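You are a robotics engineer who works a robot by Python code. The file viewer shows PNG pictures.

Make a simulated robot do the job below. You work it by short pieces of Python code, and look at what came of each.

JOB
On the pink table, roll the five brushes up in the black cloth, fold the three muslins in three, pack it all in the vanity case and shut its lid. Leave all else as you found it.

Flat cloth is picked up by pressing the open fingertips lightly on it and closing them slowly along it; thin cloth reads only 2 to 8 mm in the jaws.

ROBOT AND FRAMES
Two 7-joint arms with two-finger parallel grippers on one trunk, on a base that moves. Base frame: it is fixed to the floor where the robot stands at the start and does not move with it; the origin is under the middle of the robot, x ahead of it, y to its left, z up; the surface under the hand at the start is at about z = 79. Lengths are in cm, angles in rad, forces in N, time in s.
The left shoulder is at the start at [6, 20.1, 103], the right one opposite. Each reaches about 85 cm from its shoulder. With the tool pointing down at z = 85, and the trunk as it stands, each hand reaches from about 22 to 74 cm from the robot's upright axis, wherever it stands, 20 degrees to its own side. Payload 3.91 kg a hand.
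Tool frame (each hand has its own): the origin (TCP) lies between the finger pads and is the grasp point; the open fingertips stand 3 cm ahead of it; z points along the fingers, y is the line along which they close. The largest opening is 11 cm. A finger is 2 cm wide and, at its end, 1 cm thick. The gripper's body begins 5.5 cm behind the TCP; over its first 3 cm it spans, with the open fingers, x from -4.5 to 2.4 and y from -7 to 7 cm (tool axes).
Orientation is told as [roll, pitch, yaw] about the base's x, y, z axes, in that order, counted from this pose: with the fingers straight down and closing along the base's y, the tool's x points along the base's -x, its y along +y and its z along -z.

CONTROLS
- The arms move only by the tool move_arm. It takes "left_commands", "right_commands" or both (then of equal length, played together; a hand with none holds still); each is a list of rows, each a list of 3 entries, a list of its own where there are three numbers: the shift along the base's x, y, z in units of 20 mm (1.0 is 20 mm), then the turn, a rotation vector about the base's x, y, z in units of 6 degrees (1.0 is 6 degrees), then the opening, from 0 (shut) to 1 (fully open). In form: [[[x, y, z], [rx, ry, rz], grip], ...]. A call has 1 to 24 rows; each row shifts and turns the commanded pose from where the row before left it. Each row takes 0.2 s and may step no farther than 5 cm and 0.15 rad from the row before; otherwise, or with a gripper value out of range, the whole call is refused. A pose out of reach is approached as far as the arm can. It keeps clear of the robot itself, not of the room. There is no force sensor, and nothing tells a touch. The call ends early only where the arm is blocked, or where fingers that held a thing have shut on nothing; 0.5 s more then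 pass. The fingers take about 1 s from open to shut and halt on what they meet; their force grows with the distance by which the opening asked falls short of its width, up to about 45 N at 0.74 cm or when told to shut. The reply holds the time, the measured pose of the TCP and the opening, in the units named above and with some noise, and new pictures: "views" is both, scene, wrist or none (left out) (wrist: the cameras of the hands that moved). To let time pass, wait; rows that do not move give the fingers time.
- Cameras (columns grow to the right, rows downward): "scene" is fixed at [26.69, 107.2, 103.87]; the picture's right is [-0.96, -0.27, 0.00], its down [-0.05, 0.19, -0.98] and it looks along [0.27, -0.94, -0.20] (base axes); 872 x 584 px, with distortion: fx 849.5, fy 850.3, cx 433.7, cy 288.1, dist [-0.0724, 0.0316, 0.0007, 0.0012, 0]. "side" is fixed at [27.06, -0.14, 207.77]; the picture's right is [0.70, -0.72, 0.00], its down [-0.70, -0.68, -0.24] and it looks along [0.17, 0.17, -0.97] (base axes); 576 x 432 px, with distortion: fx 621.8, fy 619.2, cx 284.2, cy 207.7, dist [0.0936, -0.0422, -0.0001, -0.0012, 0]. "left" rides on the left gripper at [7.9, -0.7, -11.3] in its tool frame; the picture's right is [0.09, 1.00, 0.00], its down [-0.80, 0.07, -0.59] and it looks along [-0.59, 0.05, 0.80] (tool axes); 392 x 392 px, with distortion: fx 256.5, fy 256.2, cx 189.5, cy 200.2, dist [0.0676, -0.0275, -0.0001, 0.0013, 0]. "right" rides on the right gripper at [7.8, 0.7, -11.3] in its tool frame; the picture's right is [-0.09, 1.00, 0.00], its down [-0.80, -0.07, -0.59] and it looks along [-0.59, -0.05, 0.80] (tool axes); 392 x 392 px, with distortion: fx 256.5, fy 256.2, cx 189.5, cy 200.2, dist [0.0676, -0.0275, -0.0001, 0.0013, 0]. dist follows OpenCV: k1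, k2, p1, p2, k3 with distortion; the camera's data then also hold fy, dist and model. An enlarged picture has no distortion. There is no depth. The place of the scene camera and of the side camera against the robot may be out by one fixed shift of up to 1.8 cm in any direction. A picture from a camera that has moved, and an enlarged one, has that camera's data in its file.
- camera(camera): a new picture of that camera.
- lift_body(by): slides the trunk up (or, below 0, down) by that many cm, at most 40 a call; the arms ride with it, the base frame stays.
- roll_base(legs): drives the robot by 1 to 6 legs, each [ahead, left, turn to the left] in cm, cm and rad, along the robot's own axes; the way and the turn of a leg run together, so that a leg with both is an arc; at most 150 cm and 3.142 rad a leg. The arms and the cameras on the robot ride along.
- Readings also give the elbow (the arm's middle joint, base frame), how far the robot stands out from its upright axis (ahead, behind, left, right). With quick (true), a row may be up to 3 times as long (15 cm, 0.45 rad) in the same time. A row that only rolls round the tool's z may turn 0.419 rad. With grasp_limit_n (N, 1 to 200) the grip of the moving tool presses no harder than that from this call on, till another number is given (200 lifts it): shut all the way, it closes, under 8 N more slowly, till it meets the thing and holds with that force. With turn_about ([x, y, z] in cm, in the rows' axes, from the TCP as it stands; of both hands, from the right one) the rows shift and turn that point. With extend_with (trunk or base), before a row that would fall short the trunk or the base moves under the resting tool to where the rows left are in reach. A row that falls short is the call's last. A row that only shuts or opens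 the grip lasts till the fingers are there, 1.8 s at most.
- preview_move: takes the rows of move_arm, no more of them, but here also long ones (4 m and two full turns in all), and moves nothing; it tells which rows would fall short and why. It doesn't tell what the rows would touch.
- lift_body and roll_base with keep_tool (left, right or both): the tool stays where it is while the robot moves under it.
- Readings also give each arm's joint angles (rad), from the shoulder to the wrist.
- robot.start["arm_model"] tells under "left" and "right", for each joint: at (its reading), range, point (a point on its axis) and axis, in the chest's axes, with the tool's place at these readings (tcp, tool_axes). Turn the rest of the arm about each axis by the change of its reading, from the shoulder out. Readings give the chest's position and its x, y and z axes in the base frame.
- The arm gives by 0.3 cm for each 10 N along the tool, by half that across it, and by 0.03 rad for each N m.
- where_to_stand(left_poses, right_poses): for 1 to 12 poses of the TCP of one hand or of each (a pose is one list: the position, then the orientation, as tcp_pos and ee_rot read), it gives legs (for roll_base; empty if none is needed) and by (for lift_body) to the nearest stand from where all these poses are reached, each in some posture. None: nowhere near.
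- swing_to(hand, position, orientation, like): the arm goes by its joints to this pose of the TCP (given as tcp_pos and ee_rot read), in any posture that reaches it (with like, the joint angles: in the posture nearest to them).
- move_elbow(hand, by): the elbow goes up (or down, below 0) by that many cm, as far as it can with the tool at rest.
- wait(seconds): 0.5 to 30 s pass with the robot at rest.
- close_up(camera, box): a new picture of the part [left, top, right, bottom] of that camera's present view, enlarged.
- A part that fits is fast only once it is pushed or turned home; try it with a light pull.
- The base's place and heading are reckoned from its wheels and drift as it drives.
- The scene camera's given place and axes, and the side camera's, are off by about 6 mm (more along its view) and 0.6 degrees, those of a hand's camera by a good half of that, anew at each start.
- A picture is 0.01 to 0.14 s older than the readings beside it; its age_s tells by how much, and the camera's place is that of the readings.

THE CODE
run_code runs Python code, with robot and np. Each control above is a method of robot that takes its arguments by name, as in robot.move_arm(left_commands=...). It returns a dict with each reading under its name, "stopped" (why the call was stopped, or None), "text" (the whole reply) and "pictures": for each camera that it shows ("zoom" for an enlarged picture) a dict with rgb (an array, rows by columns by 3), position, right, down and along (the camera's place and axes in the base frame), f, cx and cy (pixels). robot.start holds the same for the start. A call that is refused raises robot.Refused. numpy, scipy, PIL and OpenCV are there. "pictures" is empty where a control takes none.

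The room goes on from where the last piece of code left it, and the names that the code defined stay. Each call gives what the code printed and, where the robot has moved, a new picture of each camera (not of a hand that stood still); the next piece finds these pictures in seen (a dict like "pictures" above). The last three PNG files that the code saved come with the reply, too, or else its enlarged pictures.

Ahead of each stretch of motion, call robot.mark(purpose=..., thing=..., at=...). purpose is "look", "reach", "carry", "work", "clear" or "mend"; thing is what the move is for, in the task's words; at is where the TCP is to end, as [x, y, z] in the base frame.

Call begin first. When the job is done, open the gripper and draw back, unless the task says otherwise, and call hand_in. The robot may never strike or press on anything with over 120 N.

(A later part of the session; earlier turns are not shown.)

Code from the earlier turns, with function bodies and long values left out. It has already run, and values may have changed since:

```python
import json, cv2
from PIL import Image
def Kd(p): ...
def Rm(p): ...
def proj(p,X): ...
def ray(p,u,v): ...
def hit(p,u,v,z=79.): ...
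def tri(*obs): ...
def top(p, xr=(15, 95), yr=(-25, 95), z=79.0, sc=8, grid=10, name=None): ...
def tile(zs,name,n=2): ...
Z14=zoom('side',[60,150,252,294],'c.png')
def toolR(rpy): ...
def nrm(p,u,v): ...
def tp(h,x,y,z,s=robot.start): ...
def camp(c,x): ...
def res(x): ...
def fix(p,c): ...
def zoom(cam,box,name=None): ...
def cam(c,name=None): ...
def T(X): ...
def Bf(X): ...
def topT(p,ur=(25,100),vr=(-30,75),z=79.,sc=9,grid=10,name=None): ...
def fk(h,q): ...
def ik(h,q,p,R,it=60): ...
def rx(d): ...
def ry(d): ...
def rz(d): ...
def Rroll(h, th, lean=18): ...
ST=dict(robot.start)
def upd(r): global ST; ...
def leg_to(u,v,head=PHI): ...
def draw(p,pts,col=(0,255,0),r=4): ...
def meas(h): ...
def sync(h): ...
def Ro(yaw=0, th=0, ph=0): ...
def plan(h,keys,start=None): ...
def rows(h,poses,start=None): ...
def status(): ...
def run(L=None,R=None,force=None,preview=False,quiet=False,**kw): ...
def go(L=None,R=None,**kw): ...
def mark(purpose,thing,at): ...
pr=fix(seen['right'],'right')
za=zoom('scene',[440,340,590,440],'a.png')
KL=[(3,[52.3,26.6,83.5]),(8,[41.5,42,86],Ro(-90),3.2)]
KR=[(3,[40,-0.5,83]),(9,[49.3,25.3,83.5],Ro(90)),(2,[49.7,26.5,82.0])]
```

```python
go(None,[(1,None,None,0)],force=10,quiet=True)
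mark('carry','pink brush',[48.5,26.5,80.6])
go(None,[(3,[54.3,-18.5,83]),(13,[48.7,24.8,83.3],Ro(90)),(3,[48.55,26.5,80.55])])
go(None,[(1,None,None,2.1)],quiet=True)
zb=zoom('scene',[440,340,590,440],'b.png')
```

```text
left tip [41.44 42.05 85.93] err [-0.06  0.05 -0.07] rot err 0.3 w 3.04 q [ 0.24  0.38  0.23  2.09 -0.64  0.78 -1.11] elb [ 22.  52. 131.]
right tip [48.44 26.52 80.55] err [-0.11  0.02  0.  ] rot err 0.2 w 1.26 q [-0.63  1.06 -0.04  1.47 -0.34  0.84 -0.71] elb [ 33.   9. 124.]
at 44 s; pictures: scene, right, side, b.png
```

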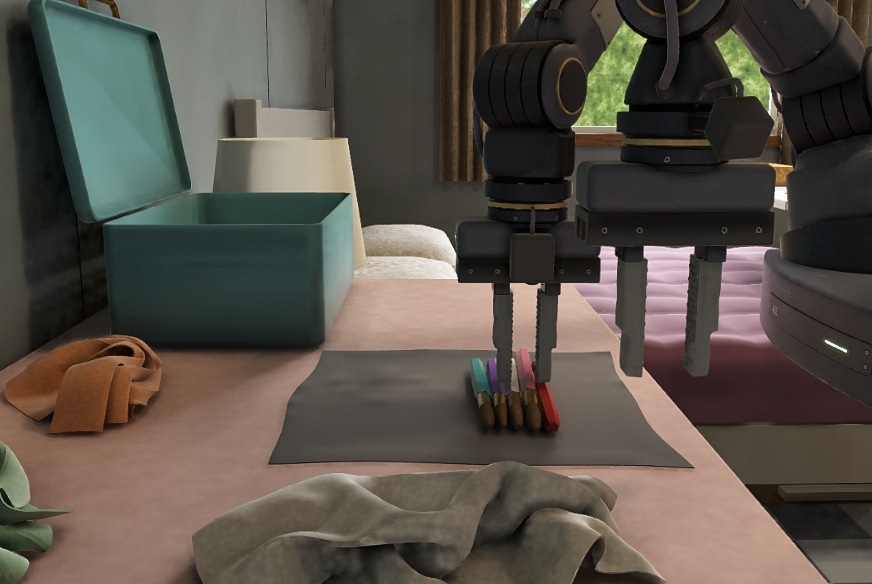

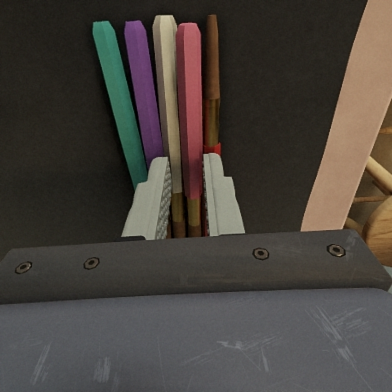

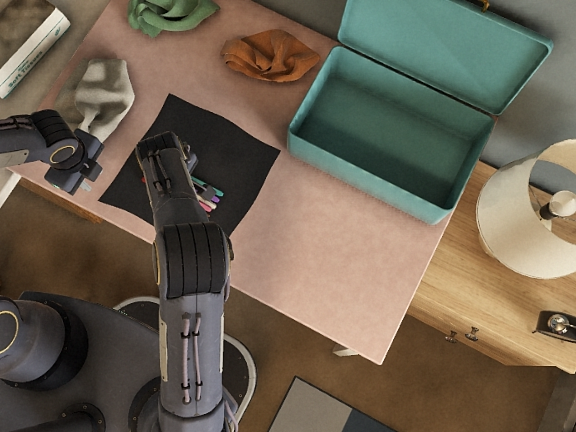

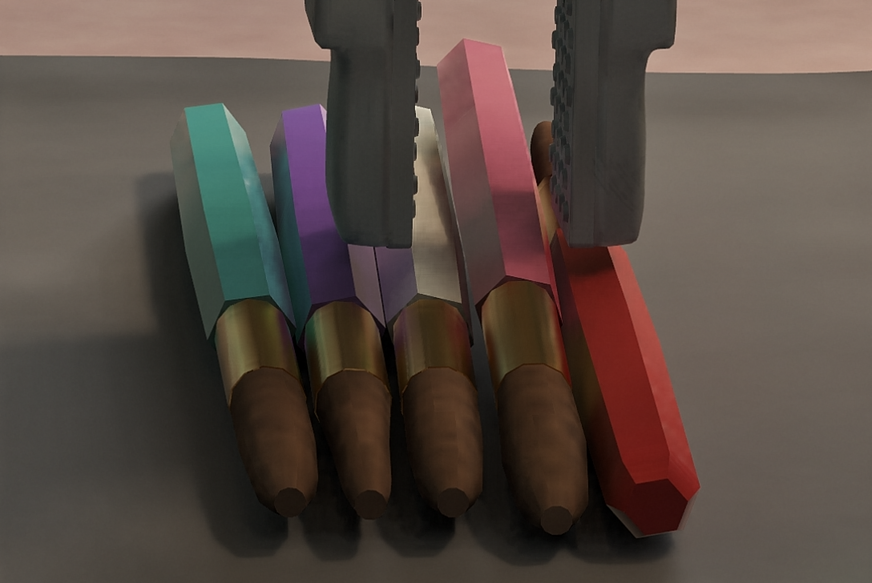

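```python
z14=fix(Z14,'side')
for uv in[(112,153),(160,171),(200,187),(260,218),(320,252),(380,283),(420,313),(459,342)]: print(T(hit(z14,*uv,79.1)))
mark('reach','black cloth',[41.1,20,79])
KR=[(2,[48.3,26,82.5]),(5,[41.6,20.4,82],None,2.8),(3,[41.1,20,78.95])]
KL=[(7,[41.4,35.3,82],None,2.8),(3,[41.3,35,78.95])]
go(KL,KR)
za=zoom('scene',[440,320,740,520],'a.png')
```

```text
[38.77 41.52 79.1 ]
[39.22 37.85 79.1 ]
[39.53 34.76 79.1 ]
[39.56 29.9  79.1 ]
[39.41 24.98 79.1 ]
[39.44 20.2  79.1 ]
[38.9  16.72 79.1 ]
[38.39 13.36 79.1 ]
left tip [41.18 35.01 79.17] err [-0.12  0.01  0.22] rot err 0.4 w 2.74 q [ 0.02  0.64  0.13  2.12 -0.83  0.58 -0.74] elb [ 30.  48. 128.]
right tip [40.95 19.99 79.1 ] err [-0.15 -0.01  0.15] rot err 0.1 w 2.66 q [-0.64  0.91 -0.09  1.87 -0.4   0.6  -0.63] elb [ 30.   6. 128.]
at 46 s; pictures: scene, right, left, side, a.png
```

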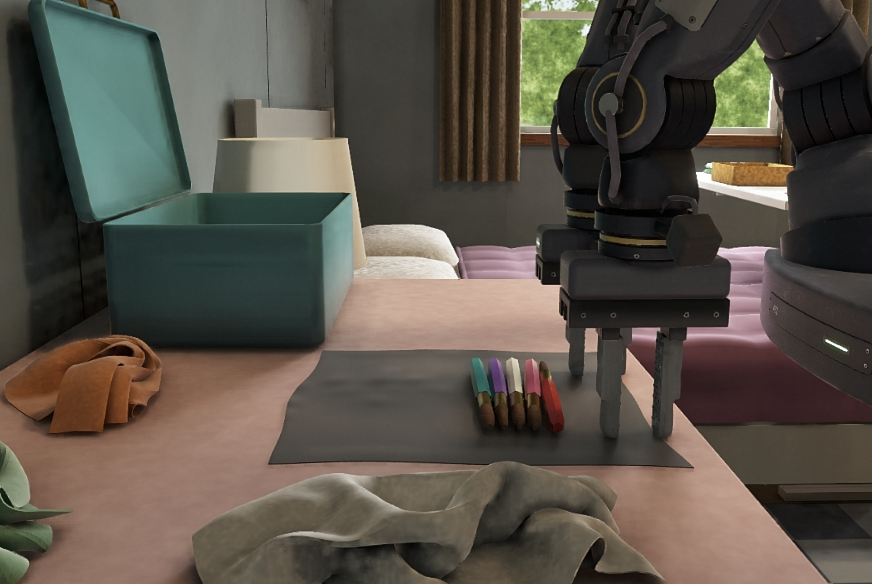

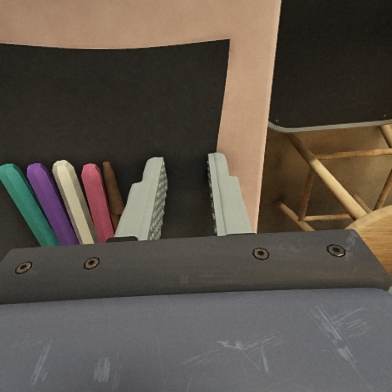

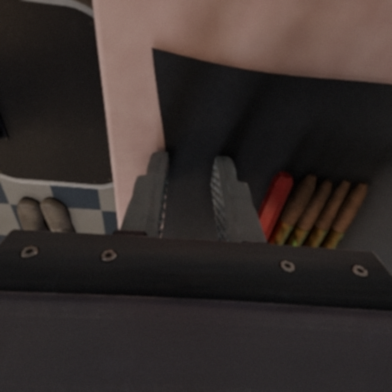

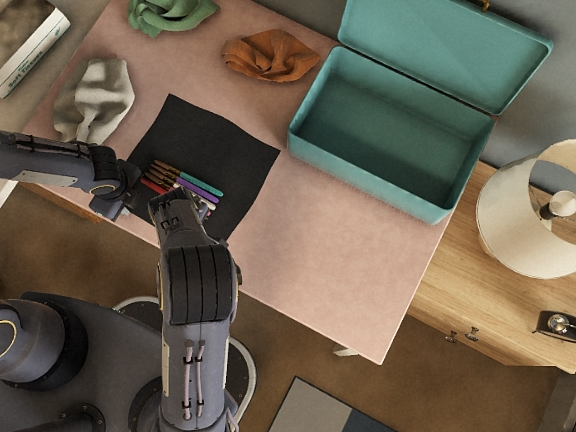

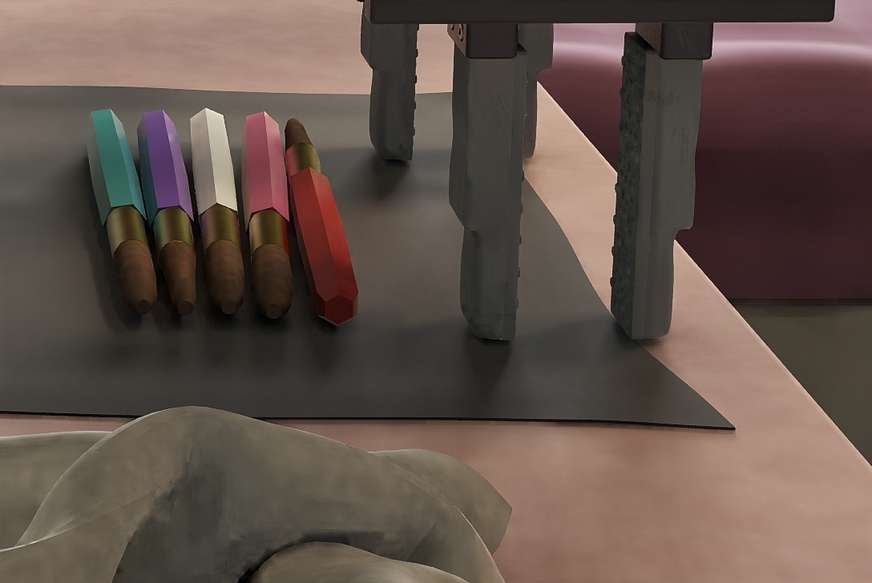

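```python
go([(1,None,None,0)],[(1,None,None,0)],force=7)
za=zoom('scene',[440,320,740,520],'a.png')
```

```text
left tip [41.22 34.93 79.17] err [-0.08 -0.07  0.22] rot err 0.3 w 0.17 q [ 0.02  0.64  0.12  2.12 -0.84  0.58 -0.72] elb [ 30.  48. 128.]
right tip [40.99 20.03 79.12] err [-0.11  0.03  0.17] rot err 0.5 w 0.18 q [-0.64  0.9  -0.09  1.88 -0.41  0.59 -0.63] elb [ 30.   6. 128.]
at 50 s; pictures: scene, right, left, side, a.png
```

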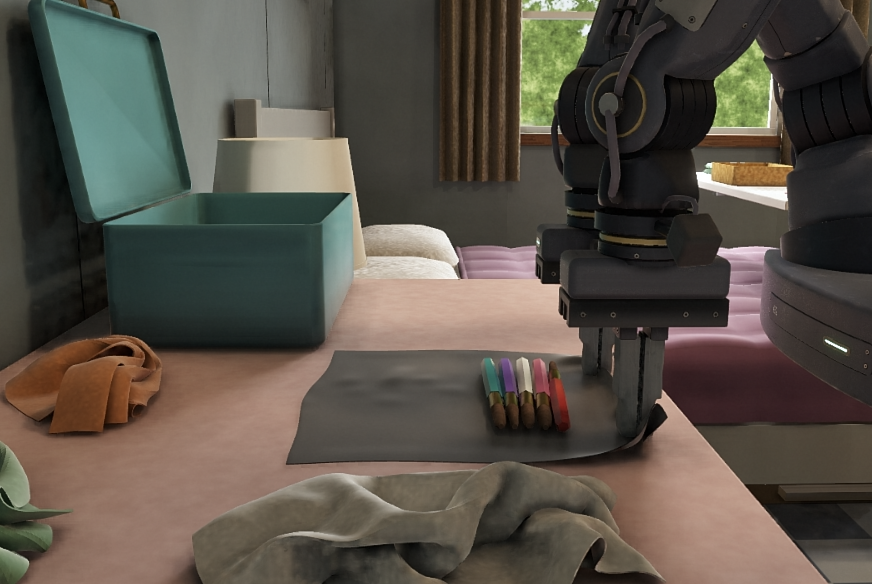

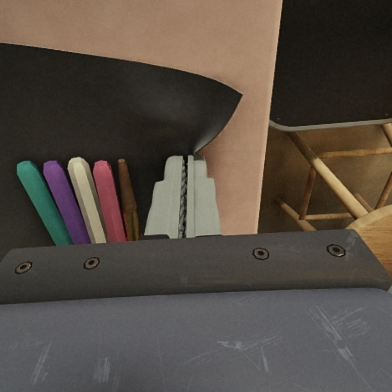

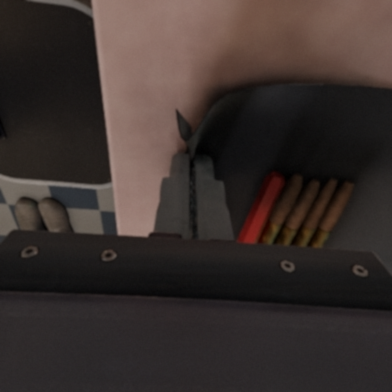

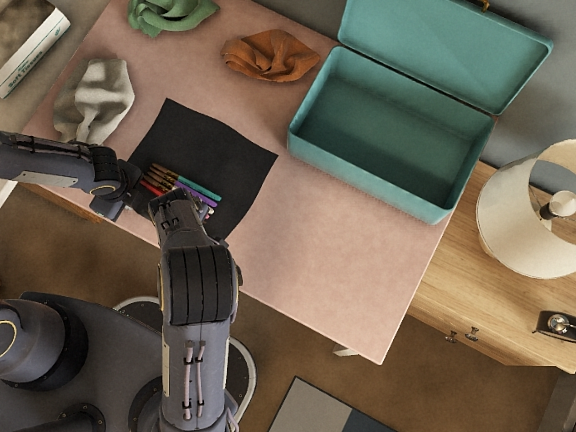

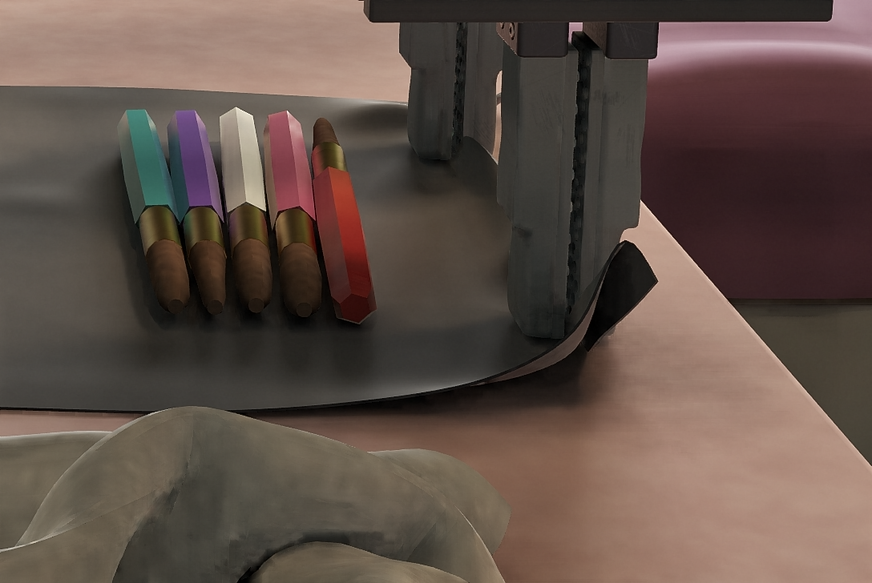

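```python
mark('work','black cloth',[51,27.5,82])
def both(keys,vl,vr,lean=0):
    KL=[(n,[u,vl,z],Ro(-90,th,lean),g) for n,u,z,th,g in keys]; KR=[(n,[u,vr,z],Ro(90,th,-lean),g) for n,u,z,th,g in keys]
    return KL,KR
KL,KR=both([(3,42.2,81.8,10,0),(3,45.3,83.5,28,0),(3,48.8,83.1,45,0),(2,51,82,55,0)],35,20)
go(KL,KR,preview=True)
go(KL,KR,force=15)
za=zoom('scene',[380,300,680,500],'a.png')
```

```text
left rows 11 max step 1.63 0.105
right rows 11 max step 1.63 0.105
left hand would fall short: row 11 (row 11: joint 6 at its end (1 is at the shoulder); short by 0.4 cm and 0.035 rad; the last pose is in reach with the trunk moved by 5.0 cm; with extend_with the robot looks for a place from which the rows are in reach)
right hand would fall short: row 11 (row 11: joint 6 at its end (1 is at the shoulder); short by 1.4 cm and 0.105 rad; no clear posture reaches the last pose from here; it does with the base 10.0 cm ahead and 0.0 to the left; it does with the tool turned by [0.157, -0.506, 0.0] rad about the base axes; with extend_with the robot looks for a place from which the rows are in reach)
left tip [50.66 35.01 82.18] err [-0.34  0.01  0.18] rot err 1.7 w 0.19 q [-0.    1.33  0.01  0.76 -0.22  2.   -1.37] elb [ 42.  41. 111.]
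right tip [50.16 20.06 82.67] err [-0.84  0.06  0.67] rot err 5.6 w 0.17 q [-0.28  1.52  0.12  0.53 -0.08  2.   -1.06] elb [ 42.   6. 108.]
at 53 s; pictures: scene, right, left, side, a.png
```

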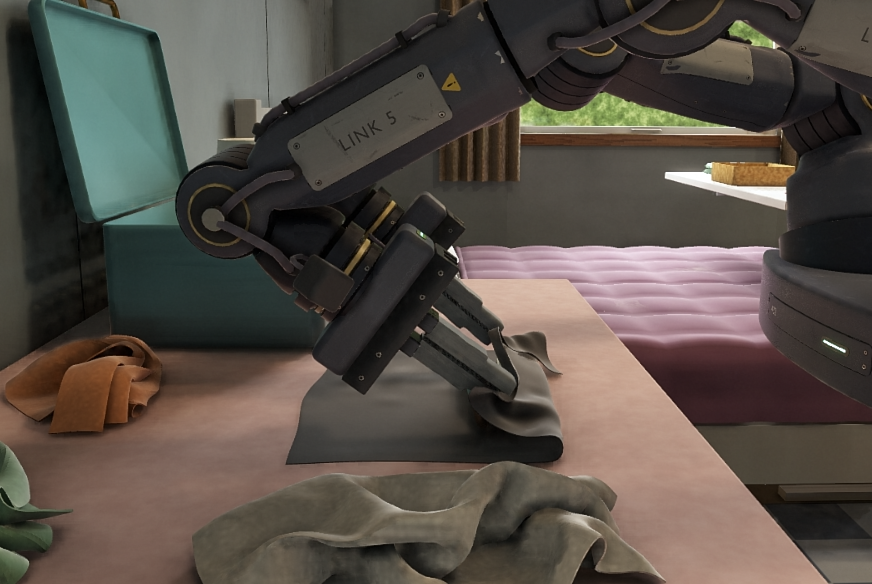

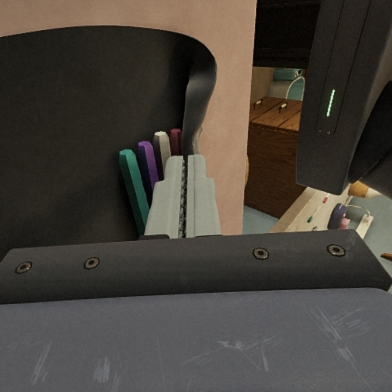

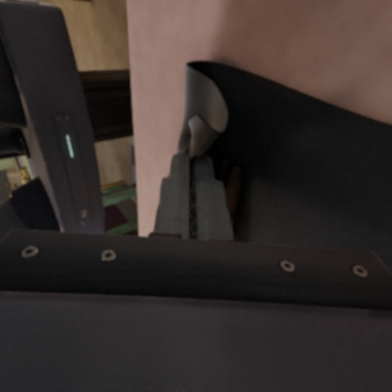

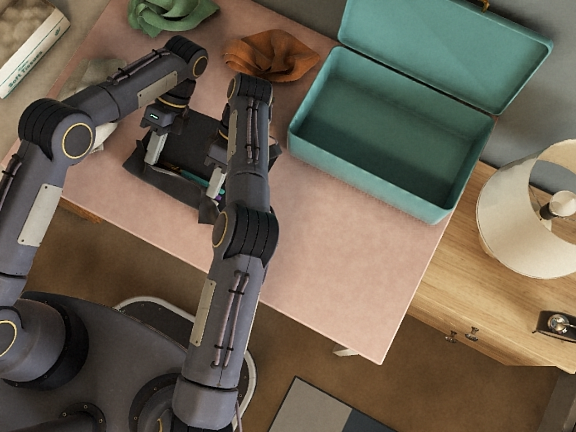

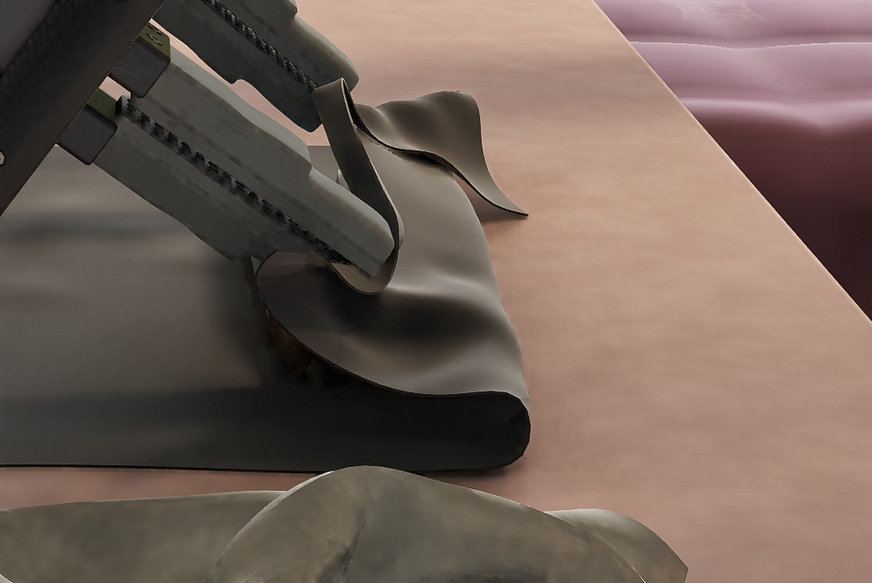

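```python
za=zoom('side',[110,120,254,240],'a.png')
zl=zoom('left',[120,50,290,220]); zr=zoom('right',[90,20,280,210])
tile([zl,zr],'b.png')
def bright(z,g=0.55):
    im=z['rgb'] if isinstance(z,dict) else z
    return (255*(im/255.)**g).astype(np.uint8)
tile([bright(zl),bright(zr)],'b.png'); Image.fromarray(bright(za)).save('a.png')
zc=zoom('scene',[450,320,600,470]); Image.fromarray(bright(zc,0.7)).save('c.png')
```

```text
at 53 s; pictures: b.png, a.png, c.png
```

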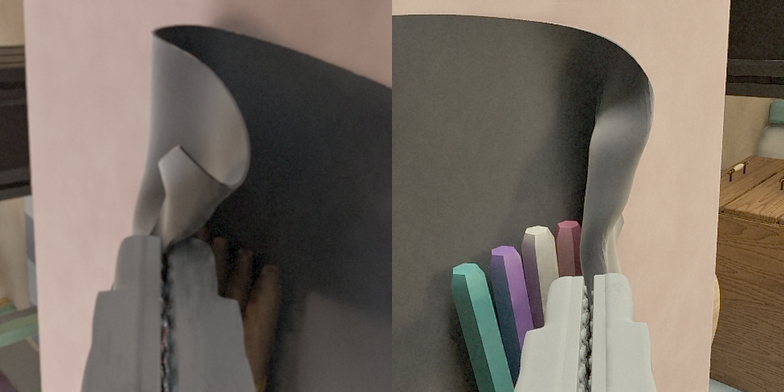

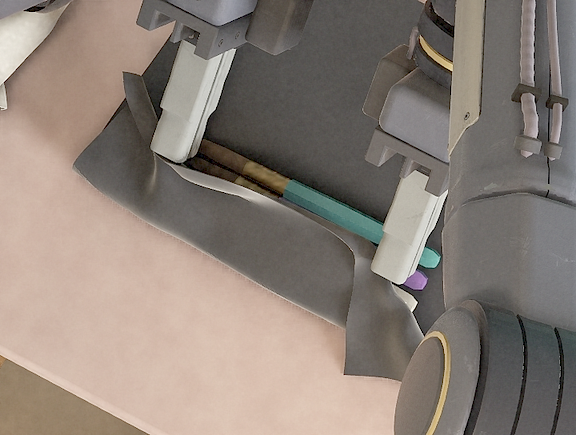

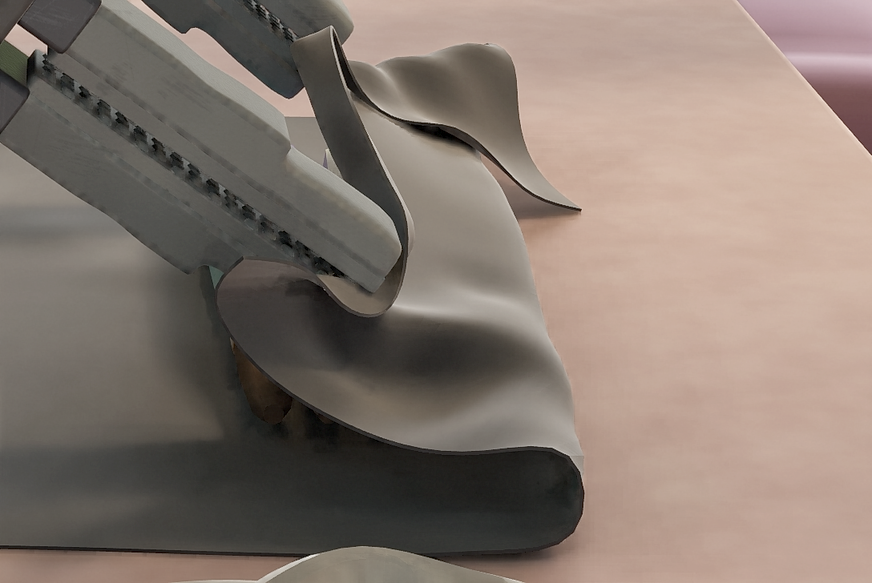

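```python
def hitv(p,u,v,vv):
    o,r=ray(p,u,v); o=T(o); r=T(r); return o+r*(vv-o[1])/r[1]
def triT(*o):
    X,e=tri(*o); return T(X),e
print('fold L',hitv(zc,583,490,41.3), triT((zc,583,470),(za,74,170)))
print('corner L',triT((zc,333,30),(za,122,72)),triT((zc,333,30),(zl,180,147)))
print('corner R',triT((zc,581,209),(za,344,376)))
print('teal end',T(hit(za,436,261,79.8)),T(hit(zr,75,272,79.8)),'purple',T(hit(zr,112,255,79.8)),'cream',T(hit(zr,148,235,79.8)),'pink',T(hit(zr,178,229,79.8)))
print('edge mid',T(hit(za,250,192,82)),T(hit(za,190,170,82)),T(hit(za,340,235,82)),'fold mid',T(hit(za,230,265,80)),T(hit(za,330,322,80)))
im=topT(za,(36,62),(8,48),z=80.5,sc=22,grid=5); Image.fromarray(bright(im)).save('a.png')
```

```text
fold L [47.53 41.3  80.56] (array([47.37, 40.27, 80.51]), [0.01, 0.01])
corner L (array([51.97, 38.06, 87.85]), [0.38, 0.38]) (array([52.9 , 39.52, 86.51]), [1.99, 1.99])
corner R (array([44.16, 20.43, 79.03]), [0.01, 0.01])
teal end [52.55 18.9  79.8 ] [52.59 18.76 79.8 ] purple [51.15 18.81 79.8 ] cream [49.55 18.75 79.8 ] pink [48.15 19.06 79.8 ]
edge mid [50.73 29.98 82.  ] [50.26 33.73 82.  ] [50.89 24.08 82.  ] fold mid [46.71 29.39 80.  ] [46.44 22.52 80.  ]
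at 53 s; pictures: a.png
```

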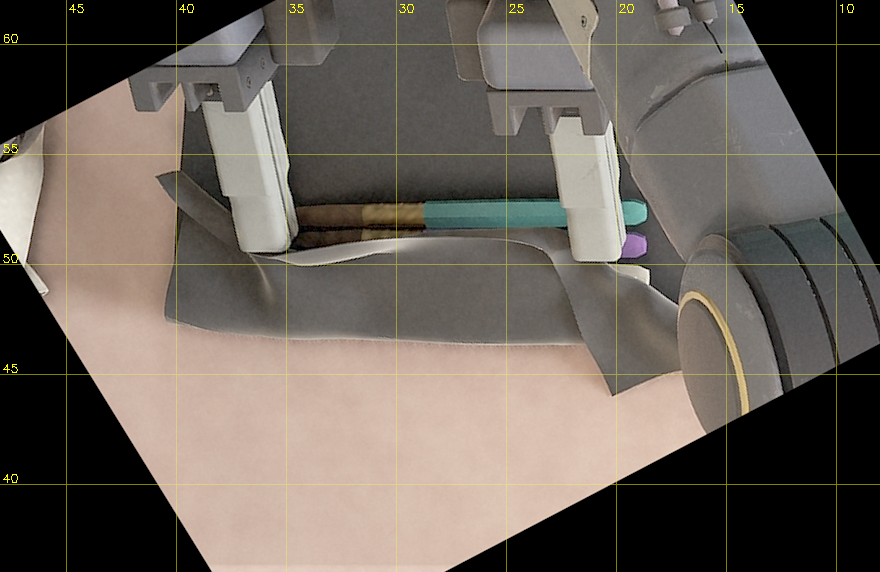

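```python
print('chest front',hitv(fix(seen['scene'],'scene'),760,270,22),hitv(fix(seen['scene'],'scene'),762,320,22))
def sweep(h,relu,dz,lean,ths,bv=18.5,verbose=False):
    s=1 if h=='left' else -1
    q=np.array(ST[h+'_joint angles']); ch=np.array([-0.3,bv,103.3+dz]); c=np.array([relu,27+s*4.5,83.5]); out=[]
    for th in ths:
        R=Ro(-s*90,th,s*lean); q0=q.copy(); q,e=ik(h,q,c-R[:,2]*1.5-ch,R)
        out.append((th,e,q.copy(),fk(h,q)[2][3]+ch,fk(h,q)[2][5]+ch))
    return out
ths=list(range(40,71,5))
for dz in(0,10):
  for relu in(40,44,48):
    for lean in(0,15):
      print(dz,relu,lean,[ (h,max([t for t,e,*_ in sweep(h,relu,dz,lean,ths) if e<0.01] or [0])) for h in('left','right')])
for h in('left','right'):
  for lean in(0,15):
    print(h,lean)
    for t,e,q,el,wr in sweep(h,44,10,lean,list(range(50,-61,-5)))[::2]: print(t,round(e,3),q,el.round(0),wr.round(0))
```

```text
chest front [27.47 22.   88.83] [26.94 22.   84.36]
0 40 0 [('left', 70), ('right', 65)]
0 40 15 [('left', 70), ('right', 70)]
0 44 0 [('left', 60), ('right', 55)]
0 44 15 [('left', 65), ('right', 70)]
0 48 0 [('left', 55), ('right', 45)]
0 48 15 [('left', 55), ('right', 55)]
10 40 0 [('left', 70), ('right', 65)]
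10 40 15 [('left', 70), ('right', 70)]
10 44 0 [('left', 65), ('right', 55)]
10 44 15 [('left', 65), ('right', 65)]
10 48 0 [('left', 55), ('right', 45)]
10 48 15 [('left', 60), ('right', 55)]
left 0
50 0.0 [ 0.39  1.57  0.93  1.02 -0.99  1.92 -0.91] [ 38.  50. 108.] [61. 32. 98.]
40 0.0 [ 0.5   1.59  1.12  1.21 -1.21  1.87 -0.78] [ 36.  53. 107.] [ 58.  32. 100.]
30 0.0 [ 0.59  1.6   1.22  1.39 -1.37  1.81 -0.69] [ 35.  55. 106.] [ 55.  31. 103.]
20 0.0 [ 0.66  1.6   1.28  1.56 -1.52  1.75 -0.61] [ 33.  57. 105.] [ 52.  31. 104.]
10 0.0 [ 0.72  1.59  1.29  1.72 -1.66  1.67 -0.53] [ 32.  58. 105.] [ 48.  31. 105.]
0 0.0 [ 0.77  1.58  1.28  1.87 -1.82  1.59 -0.44] [ 31.  60. 105.] [ 44.  31. 105.]
-10 0.0 [ 0.82  1.57  1.24  2.   -2.    1.53 -0.35] [ 30.  61. 105.] [ 40.  31. 105.]
-20 0.0 [ 0.86  1.57  1.18  2.12 -2.22  1.48 -0.24] [ 28.  62. 104.] [ 36.  31. 104.]
-30 0.0 [ 0.9   1.59  1.1   2.22 -2.47  1.46 -0.14] [ 27.  62. 103.] [ 33.  31. 103.]
-40 0.0 [ 0.92  1.6   0.97  2.28 -2.75  1.45 -0.02] [ 27.  62. 103.] [ 30.  32. 100.]
-50 0.014 [-0.12  1.17 -0.07  2.31 -2.86  1.23  1.32] [ 38.  38. 126.] [27. 31. 98.]
-60 0.001 [-0.5   1.42 -0.41  2.3  -2.84  1.42  1.81] [ 36.  24. 123.] [25. 32. 94.]
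left 15
50 0.0 [ 0.56  1.62  1.1   1.06 -0.98  1.87 -0.85] [ 35.  54. 105.] [60. 37. 97.]
40 0.0 [ 0.65  1.62  1.22  1.25 -1.15  1.79 -0.79] [ 33.  56. 104.] [ 58.  37. 100.]
30 0.0 [ 0.73  1.6   1.28  1.42 -1.27  1.69 -0.74] [ 32.  58. 104.] [ 55.  37. 102.]
20 0.0 [ 0.79  1.58  1.3   1.58 -1.39  1.57 -0.7 ] [ 30.  60. 104.] [ 51.  37. 103.]
10 0.0 [ 0.86  1.55  1.3   1.74 -1.52  1.46 -0.66] [ 29.  62. 105.] [ 48.  37. 104.]
0 0.0 [ 0.92  1.54  1.29  1.88 -1.68  1.35 -0.6 ] [ 27.  63. 105.] [ 44.  37. 105.]
-10 0.0 [ 0.99  1.54  1.26  2.01 -1.87  1.25 -0.53] [ 25.  64. 105.] [ 40.  37. 104.]
-20 0.0 [ 1.05  1.55  1.22  2.13 -2.11  1.18 -0.45] [ 23.  65. 104.] [ 37.  37. 103.]
-30 0.0 [ 1.12  1.6   1.16  2.22 -2.38  1.13 -0.38] [ 21.  66. 102.] [ 33.  37. 102.]
-40 0.0 [ 1.21  1.67  1.08  2.28 -2.68  1.09 -0.35] [18. 66. 99.] [ 30.  37. 100.]
-50 0.023 [ 1.49  2.06  1.15  2.3  -2.86  1.09 -0.79] [ 9. 60. 88.] [28. 38. 97.]
-60 0.112 [ 1.65  2.06  1.1   2.29 -2.86  0.85 -0.94] [ 4. 60. 88.] [27. 40. 95.]
right 0
50 0.0 [-0.17  1.68  0.52  0.64 -0.46  1.83 -0.9 ] [ 40.   4. 111.] [61. 23. 98.]
40 0.0 [-0.13  1.56  0.54  0.88 -0.56  1.6  -0.82] [ 40.   1. 114.] [ 58.  23. 100.]
30 0.0 [-0.13  1.45  0.52  1.09 -0.63  1.39 -0.74] [ 40.  -0. 118.] [ 55.  23. 103.]
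20 0.0 [-0.15  1.35  0.49  1.27 -0.72  1.2  -0.64] [ 39.  -1. 121.] [ 52.  23. 104.]
10 0.0 [-0.19  1.27  0.43  1.44 -0.83  1.01 -0.5 ] [ 38.  -1. 124.] [ 48.  23. 105.]
0 0.0 [-0.27  1.2   0.34  1.58 -0.97  0.82 -0.31] [ 37.   1. 127.] [ 44.  23. 105.]
-10 0.0 [-0.4   1.15  0.21  1.71 -1.16  0.65 -0.05] [ 35.   4. 129.] [ 40.  23. 105.]
-20 0.0 [-0.59  1.14  0.02  1.81 -1.44  0.51  0.35] [ 32.   8. 132.] [ 36.  23. 104.]
-30 0.0 [-0.74  1.18 -0.1   1.9  -1.84  0.53  0.86] [ 30.  12. 132.] [ 33.  23. 103.]
-40 0.0 [-0.78  1.24 -0.09  1.95 -2.09  0.73  1.17] [ 29.  14. 130.] [ 30.  22. 100.]
-50 0.0 [-0.82  1.33 -0.09  1.98 -2.2   0.94  1.35] [ 29.  17. 128.] [27. 22. 98.]
-60 0.0 [-0.88  1.44 -0.11  1.97 -2.23  1.15  1.48] [ 28.  20. 125.] [25. 22. 94.]
right 15
50 0.0 [ 0.    1.6   0.6   0.85 -0.39  1.6  -0.86] [ 40.  -3. 111.] [60. 17. 97.]
40 0.0 [ 0.02  1.49  0.59  1.05 -0.46  1.39 -0.84] [ 40.  -4. 115.] [ 58.  17. 100.]
30 0.0 [ 0.03  1.39  0.57  1.24 -0.54  1.18 -0.8 ] [ 40.  -6. 118.] [ 55.  17. 102.]
20 0.0 [ 0.01  1.3   0.54  1.4  -0.63  0.97 -0.73] [ 39.  -6. 121.] [ 51.  17. 103.]
10 0.0 [-0.03  1.21  0.47  1.56 -0.75  0.76 -0.63] [ 38.  -6. 124.] [ 48.  17. 104.]
0 0.0 [-0.14  1.14  0.35  1.7  -0.9   0.53 -0.46] [ 37.  -4. 127.] [ 44.  17. 105.]
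-10 0.0 [-0.37  1.08  0.08  1.82 -1.1   0.25 -0.15] [ 34.   2. 131.] [ 40.  17. 104.]
-20 0.0 [-0.95  1.22 -0.57  1.93 -1.01 -0.28  0.12] [ 25.  17. 132.] [ 37.  17. 103.]
-30 0.0 [-1.21  1.42 -0.78  2.01 -0.62 -0.51 -0.02] [ 19.  25. 128.] [ 33.  17. 102.]
-40 0.0 [-1.38  1.61 -0.86  2.07 -0.31 -0.66 -0.09] [ 13.  29. 123.] [ 30.  17. 100.]
-50 0.0 [-1.52  1.8  -0.87  2.09 -0.01 -0.73 -0.13] [  8.  31. 117.] [28. 17. 97.]
-60 0.0 [-1.63  1.94 -0.82  2.08  0.32 -0.76 -0.25] [  5.  31. 112.] [26. 17. 94.]
at 53 s; pictures: none, as the robot has not moved
```

```python
sync('left');sync('right')
r=upd(robot.roll_base(legs=[[7.5,0,0]],keep_tool='both')); print(T([*ST['robot x, y, heading'][:2],0]),ST['robot x, y, heading'],ST['stands out']); status()
sync('left');sync('right')
zr=zoom('right',[90,20,280,210]); za=zoom('side',[110,120,254,240])
print('teal end',T(hit(zr,75,272,79.8)))
im=draw(zr,[Bf([52.57,18.8,79.8]),Bf([51.15,18.81,79.8])]); Image.fromarray(bright(im)).save('a.png')
```

```text
[10.64 18.27  0.  ] [4.94, 20.56, 0.283] [64.0, 29.0, 32.0, 29.0]
left tip [50.48 34.91 82.12] err [-0.18 -0.1  -0.05] rot err 0.1 w 0.19 q [ 0.    1.12  0.02  1.24 -0.21  1.73 -1.3 ] elb [ 47.  43. 117.]
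right tip [49.89 19.93 82.69] err [-0.27 -0.13  0.02] rot err 0.0 w 0.17 q [-0.28  1.28  0.15  1.08 -0.05  1.69 -1.  ] elb [ 48.   3. 115.]
teal end [52.29 18.67 79.8 ]
at 55 s; pictures: scene, side, a.png
```

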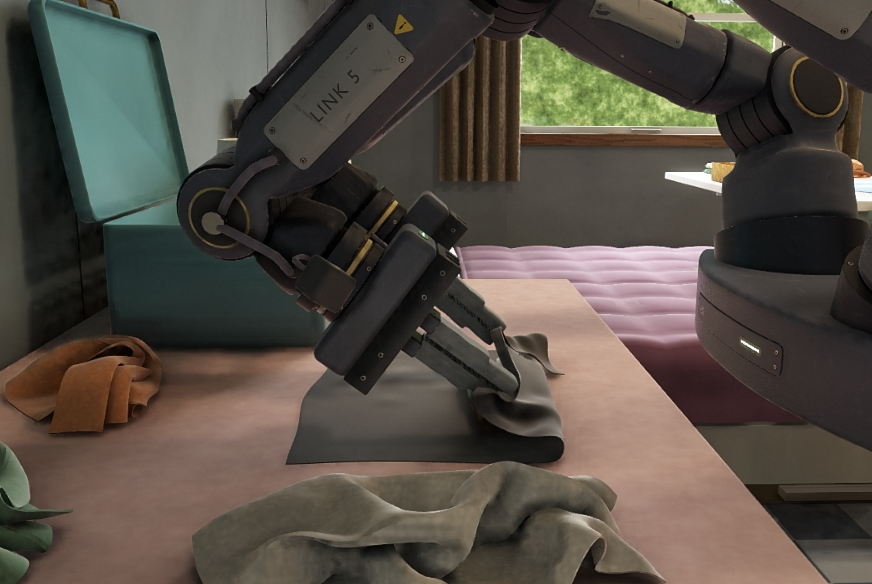

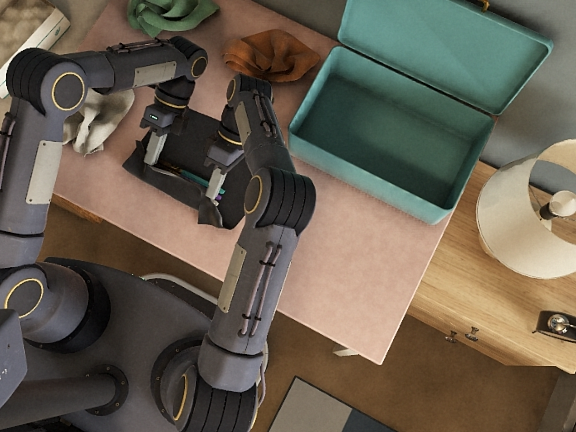

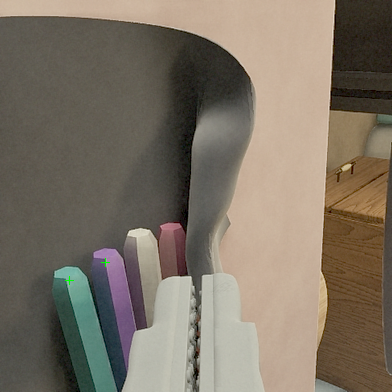

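```python
mark('work','black cloth',[56.3,27.5,81])
KL=[(5,[54.8,35,82],Ro(-90,44)),(3,[56.3,35,81.1],Ro(-90,40))]
KR=[(5,[54.8,19.9,82],Ro(90,36)),(3,[56.3,19.9,81.1],Ro(90,28))]
go(KL,KR)
def look(sb=[400,310,620,480],sdb=[110,100,270,235],g=0.62):
    global za,zc
    za=zoom('side',sdb); Image.fromarray(bright(za,g)).save('a.png')
    zc=zoom('scene',sb); Image.fromarray(bright(zc,g+0.08)).save('b.png')
look()
```

```text
left tip [56.35 35.01 81.09] err [ 0.05  0.01 -0.01] rot err 0.3 w 0.19 q [-0.01  1.11  0.02  1.14 -0.26  1.62 -1.32] elb [ 47.  43. 117.]
right tip [56.27 19.92 81.16] err [-0.03  0.02  0.06] rot err 0.2 w 0.16 q [-0.34  1.2   0.09  1.11 -0.19  1.42 -1.01] elb [ 46.   3. 118.]
at 58 s; pictures: scene, right, left, side, a.png, b.png
```

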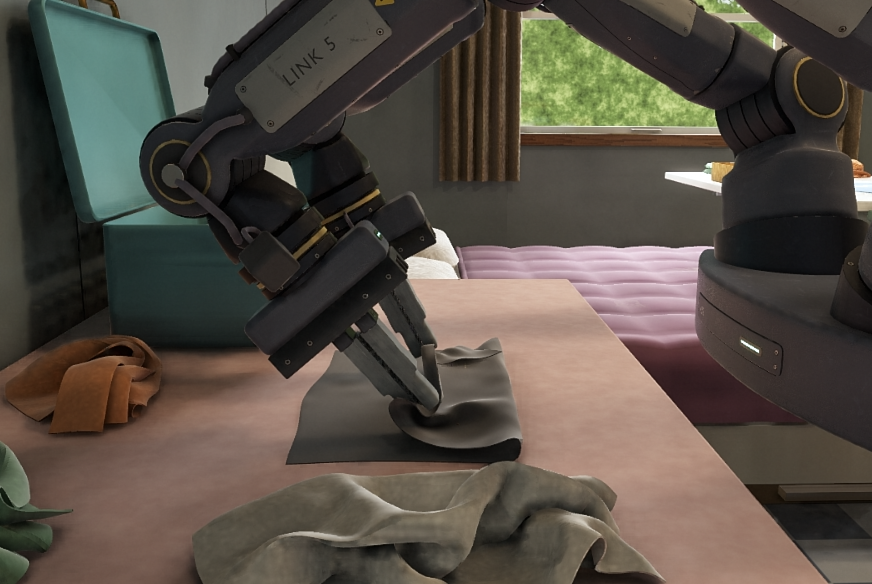

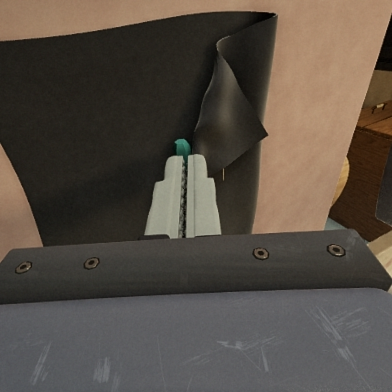

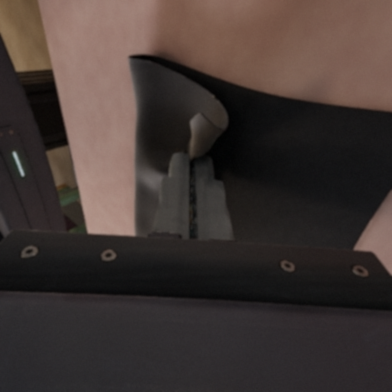

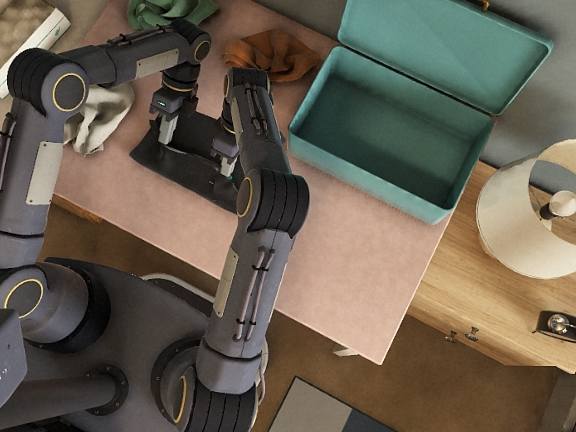

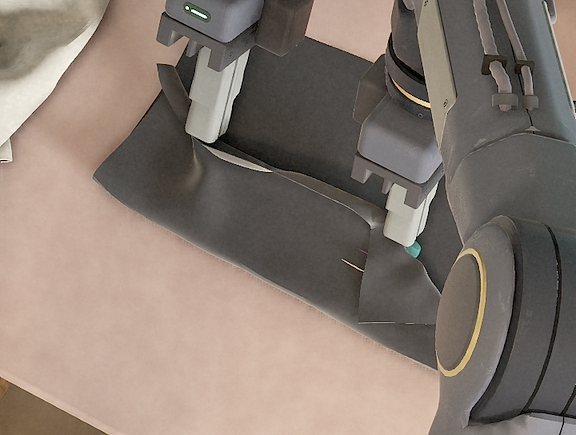

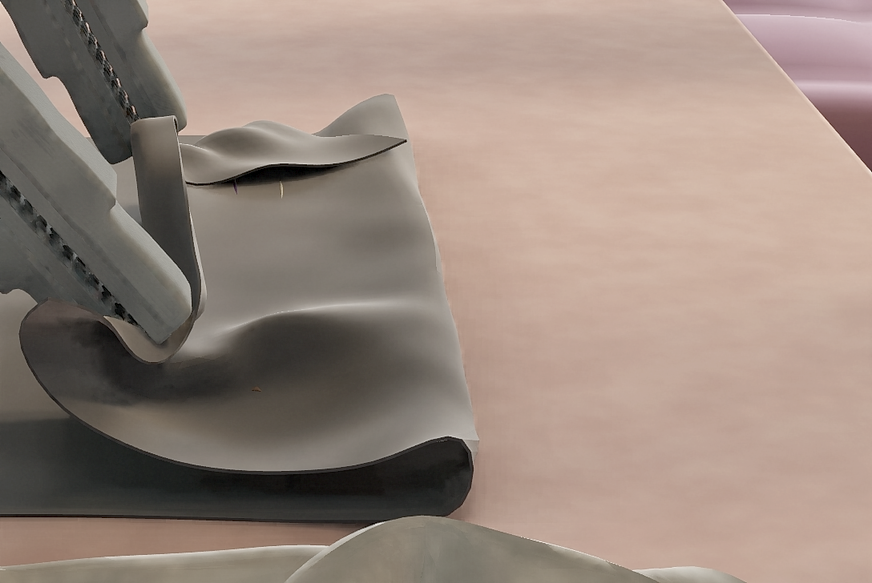

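```python
go(None,[(1,None,None,2.2)],quiet=True)
mark('reach','brushes in the cloth',[52.6,22.5,84])
go(None,[(2,[57.3,19.9,82.8],Ro(90,24),3),(5,[53.5,21.5,84.5],Ro(90,0),8.5)])
look()
```

```text
left tip [56.31 35.01 81.09] err [ 0.01  0.01 -0.01] rot err 0.2 w 0.19 q [-0.01  1.11  0.02  1.15 -0.26  1.61 -1.32] elb [ 47.  43. 117.]
right tip [53.53 21.51 84.52] err [0.03 0.01 0.02] rot err 0.3 w 8.48 q [-0.58  0.87 -0.01  1.66 -0.39  0.84 -0.71] elb [ 38.   4. 128.]
at 64 s; pictures: scene, right, side, a.png, b.png
```

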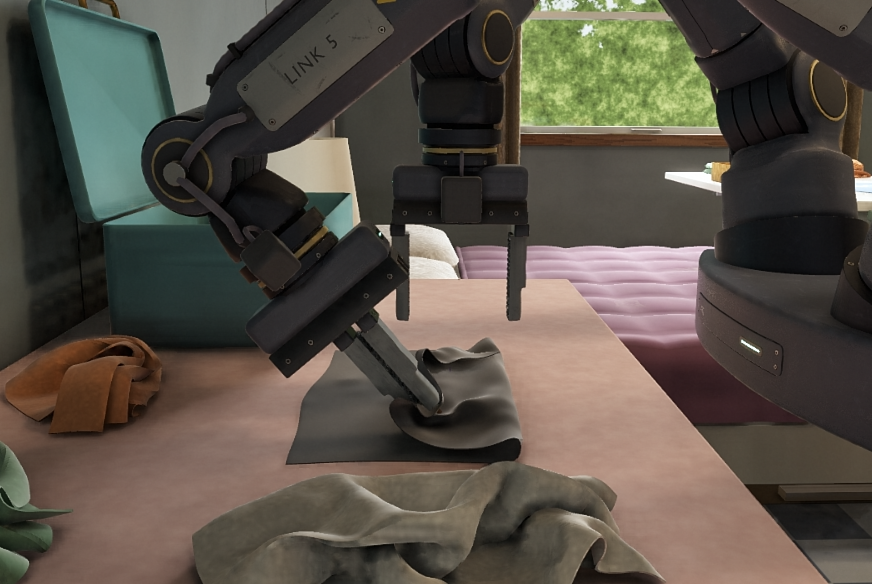

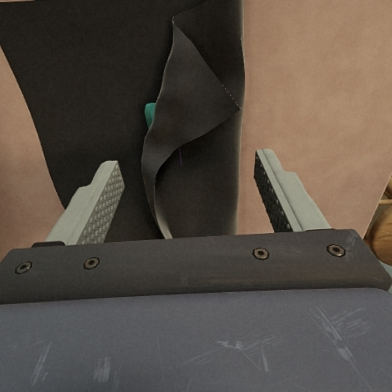

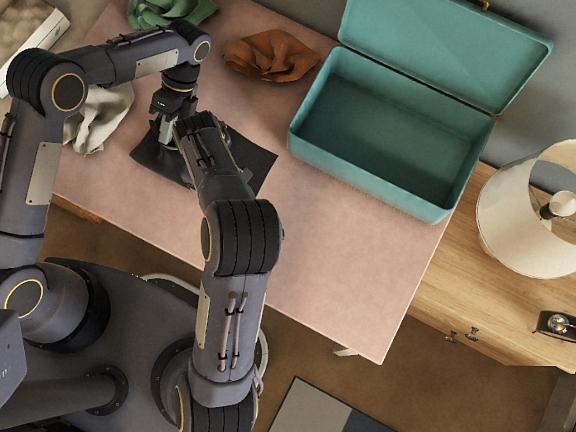

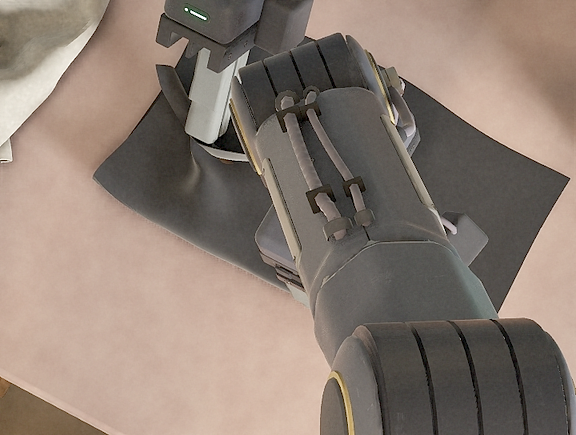

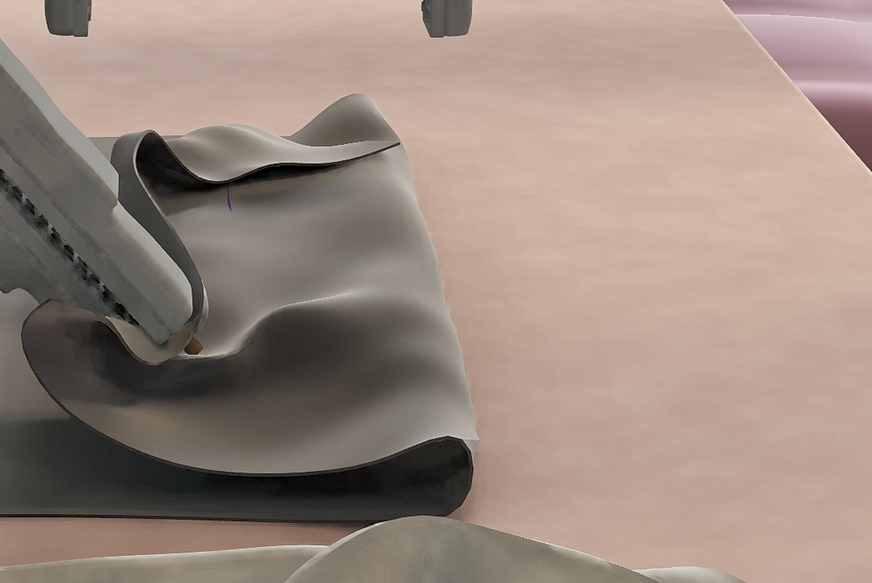

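```python
zr=zoom('right',[100,0,300,200]); Image.fromarray(cv2.resize(bright(zr),None,fx=2,fy=2,interpolation=cv2.INTER_CUBIC)).save('a.png')
zl=zoom('left',[110,40,290,220]); Image.fromarray(cv2.resize(bright(zl),None,fx=2,fy=2,interpolation=cv2.INTER_CUBIC)).save('b.png')
pr=fix(seen['right'],'right')
print('corner',triT((pr,238,109),(zc,400,144)))
print('side fold',T(hit(pr,174,18,80.5)),'teal',T(hit(pr,149,106,79.8)),'edge',T(hit(pr,143,160,81)),T(hit(pr,160,225,81)),'rear',T(hit(pr,241,150,79.8)),T(hit(pr,238,220,79.8)))
print('far edge',T(hit(za,570,178,79.1)),T(hit(zc,0,516,79.1)))
```

```text
corner (array([49.87, 19.34, 80.75]), [0.1, 0.1])
side fold [53.76 13.99 80.5 ] teal [56.22 18.87 79.8 ] edge [57.21 22.5  81.  ] [56.95 29.33 81.  ] rear [49.48 22.91 79.8 ] [49.52 30.4  79.8 ]
far edge [65.42 12.59 79.1 ] [59.43 40.15 79.1 ]
at 64 s; pictures: a.png, b.png
```

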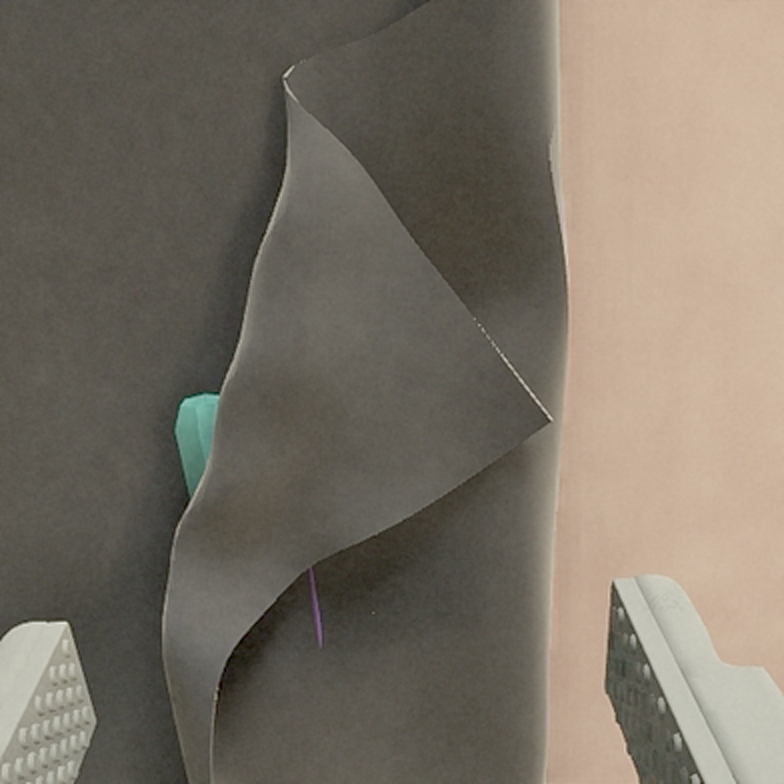

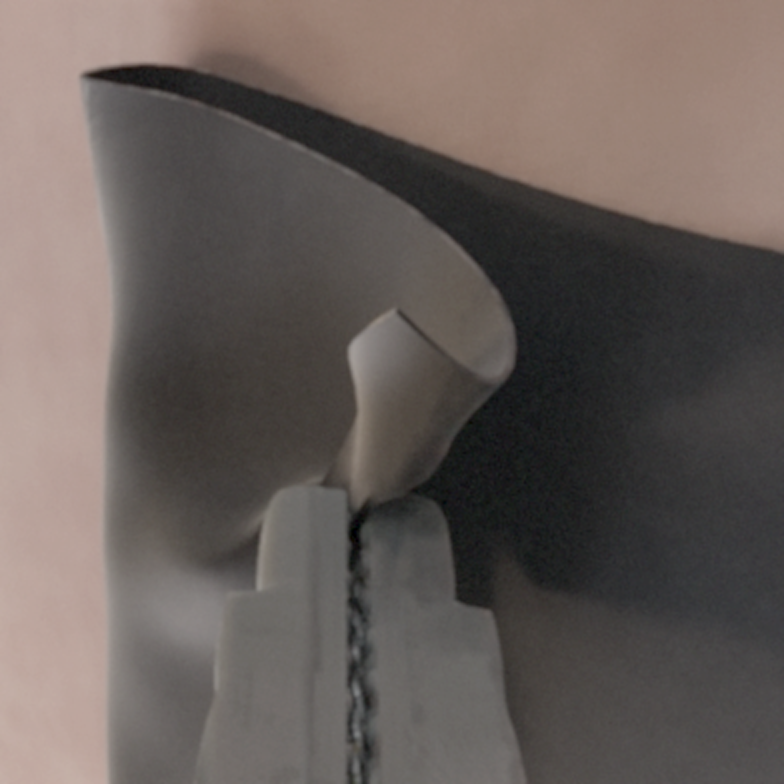

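```python
mark('mend','black cloth',[59.3,14,79.7])
go(None,[(5,[50.6,21.8,82.6],None,0),(2,[51.0,21.6,80.85]),(5,[57.2,20.3,80.85]),(2,[58.6,18.6,79.9]),(4,[59.3,14,79.65])])
look()
```

```text
left tip [56.31 34.98 81.1 ] err [ 0.01 -0.02 -0.  ] rot err 0.2 w 0.19 q [-0.01  1.11  0.02  1.15 -0.26  1.61 -1.32] elb [ 47.  43. 117.]
right tip [59.3  13.96 79.67] err [-0.   -0.04  0.02] rot err 0.3 w 2.97 q [-0.37  0.94 -0.03  1.59 -0.44  0.79 -0.89] elb [ 42.   0. 125.]
at 69 s; pictures: scene, right, side, a.png, b.png
```

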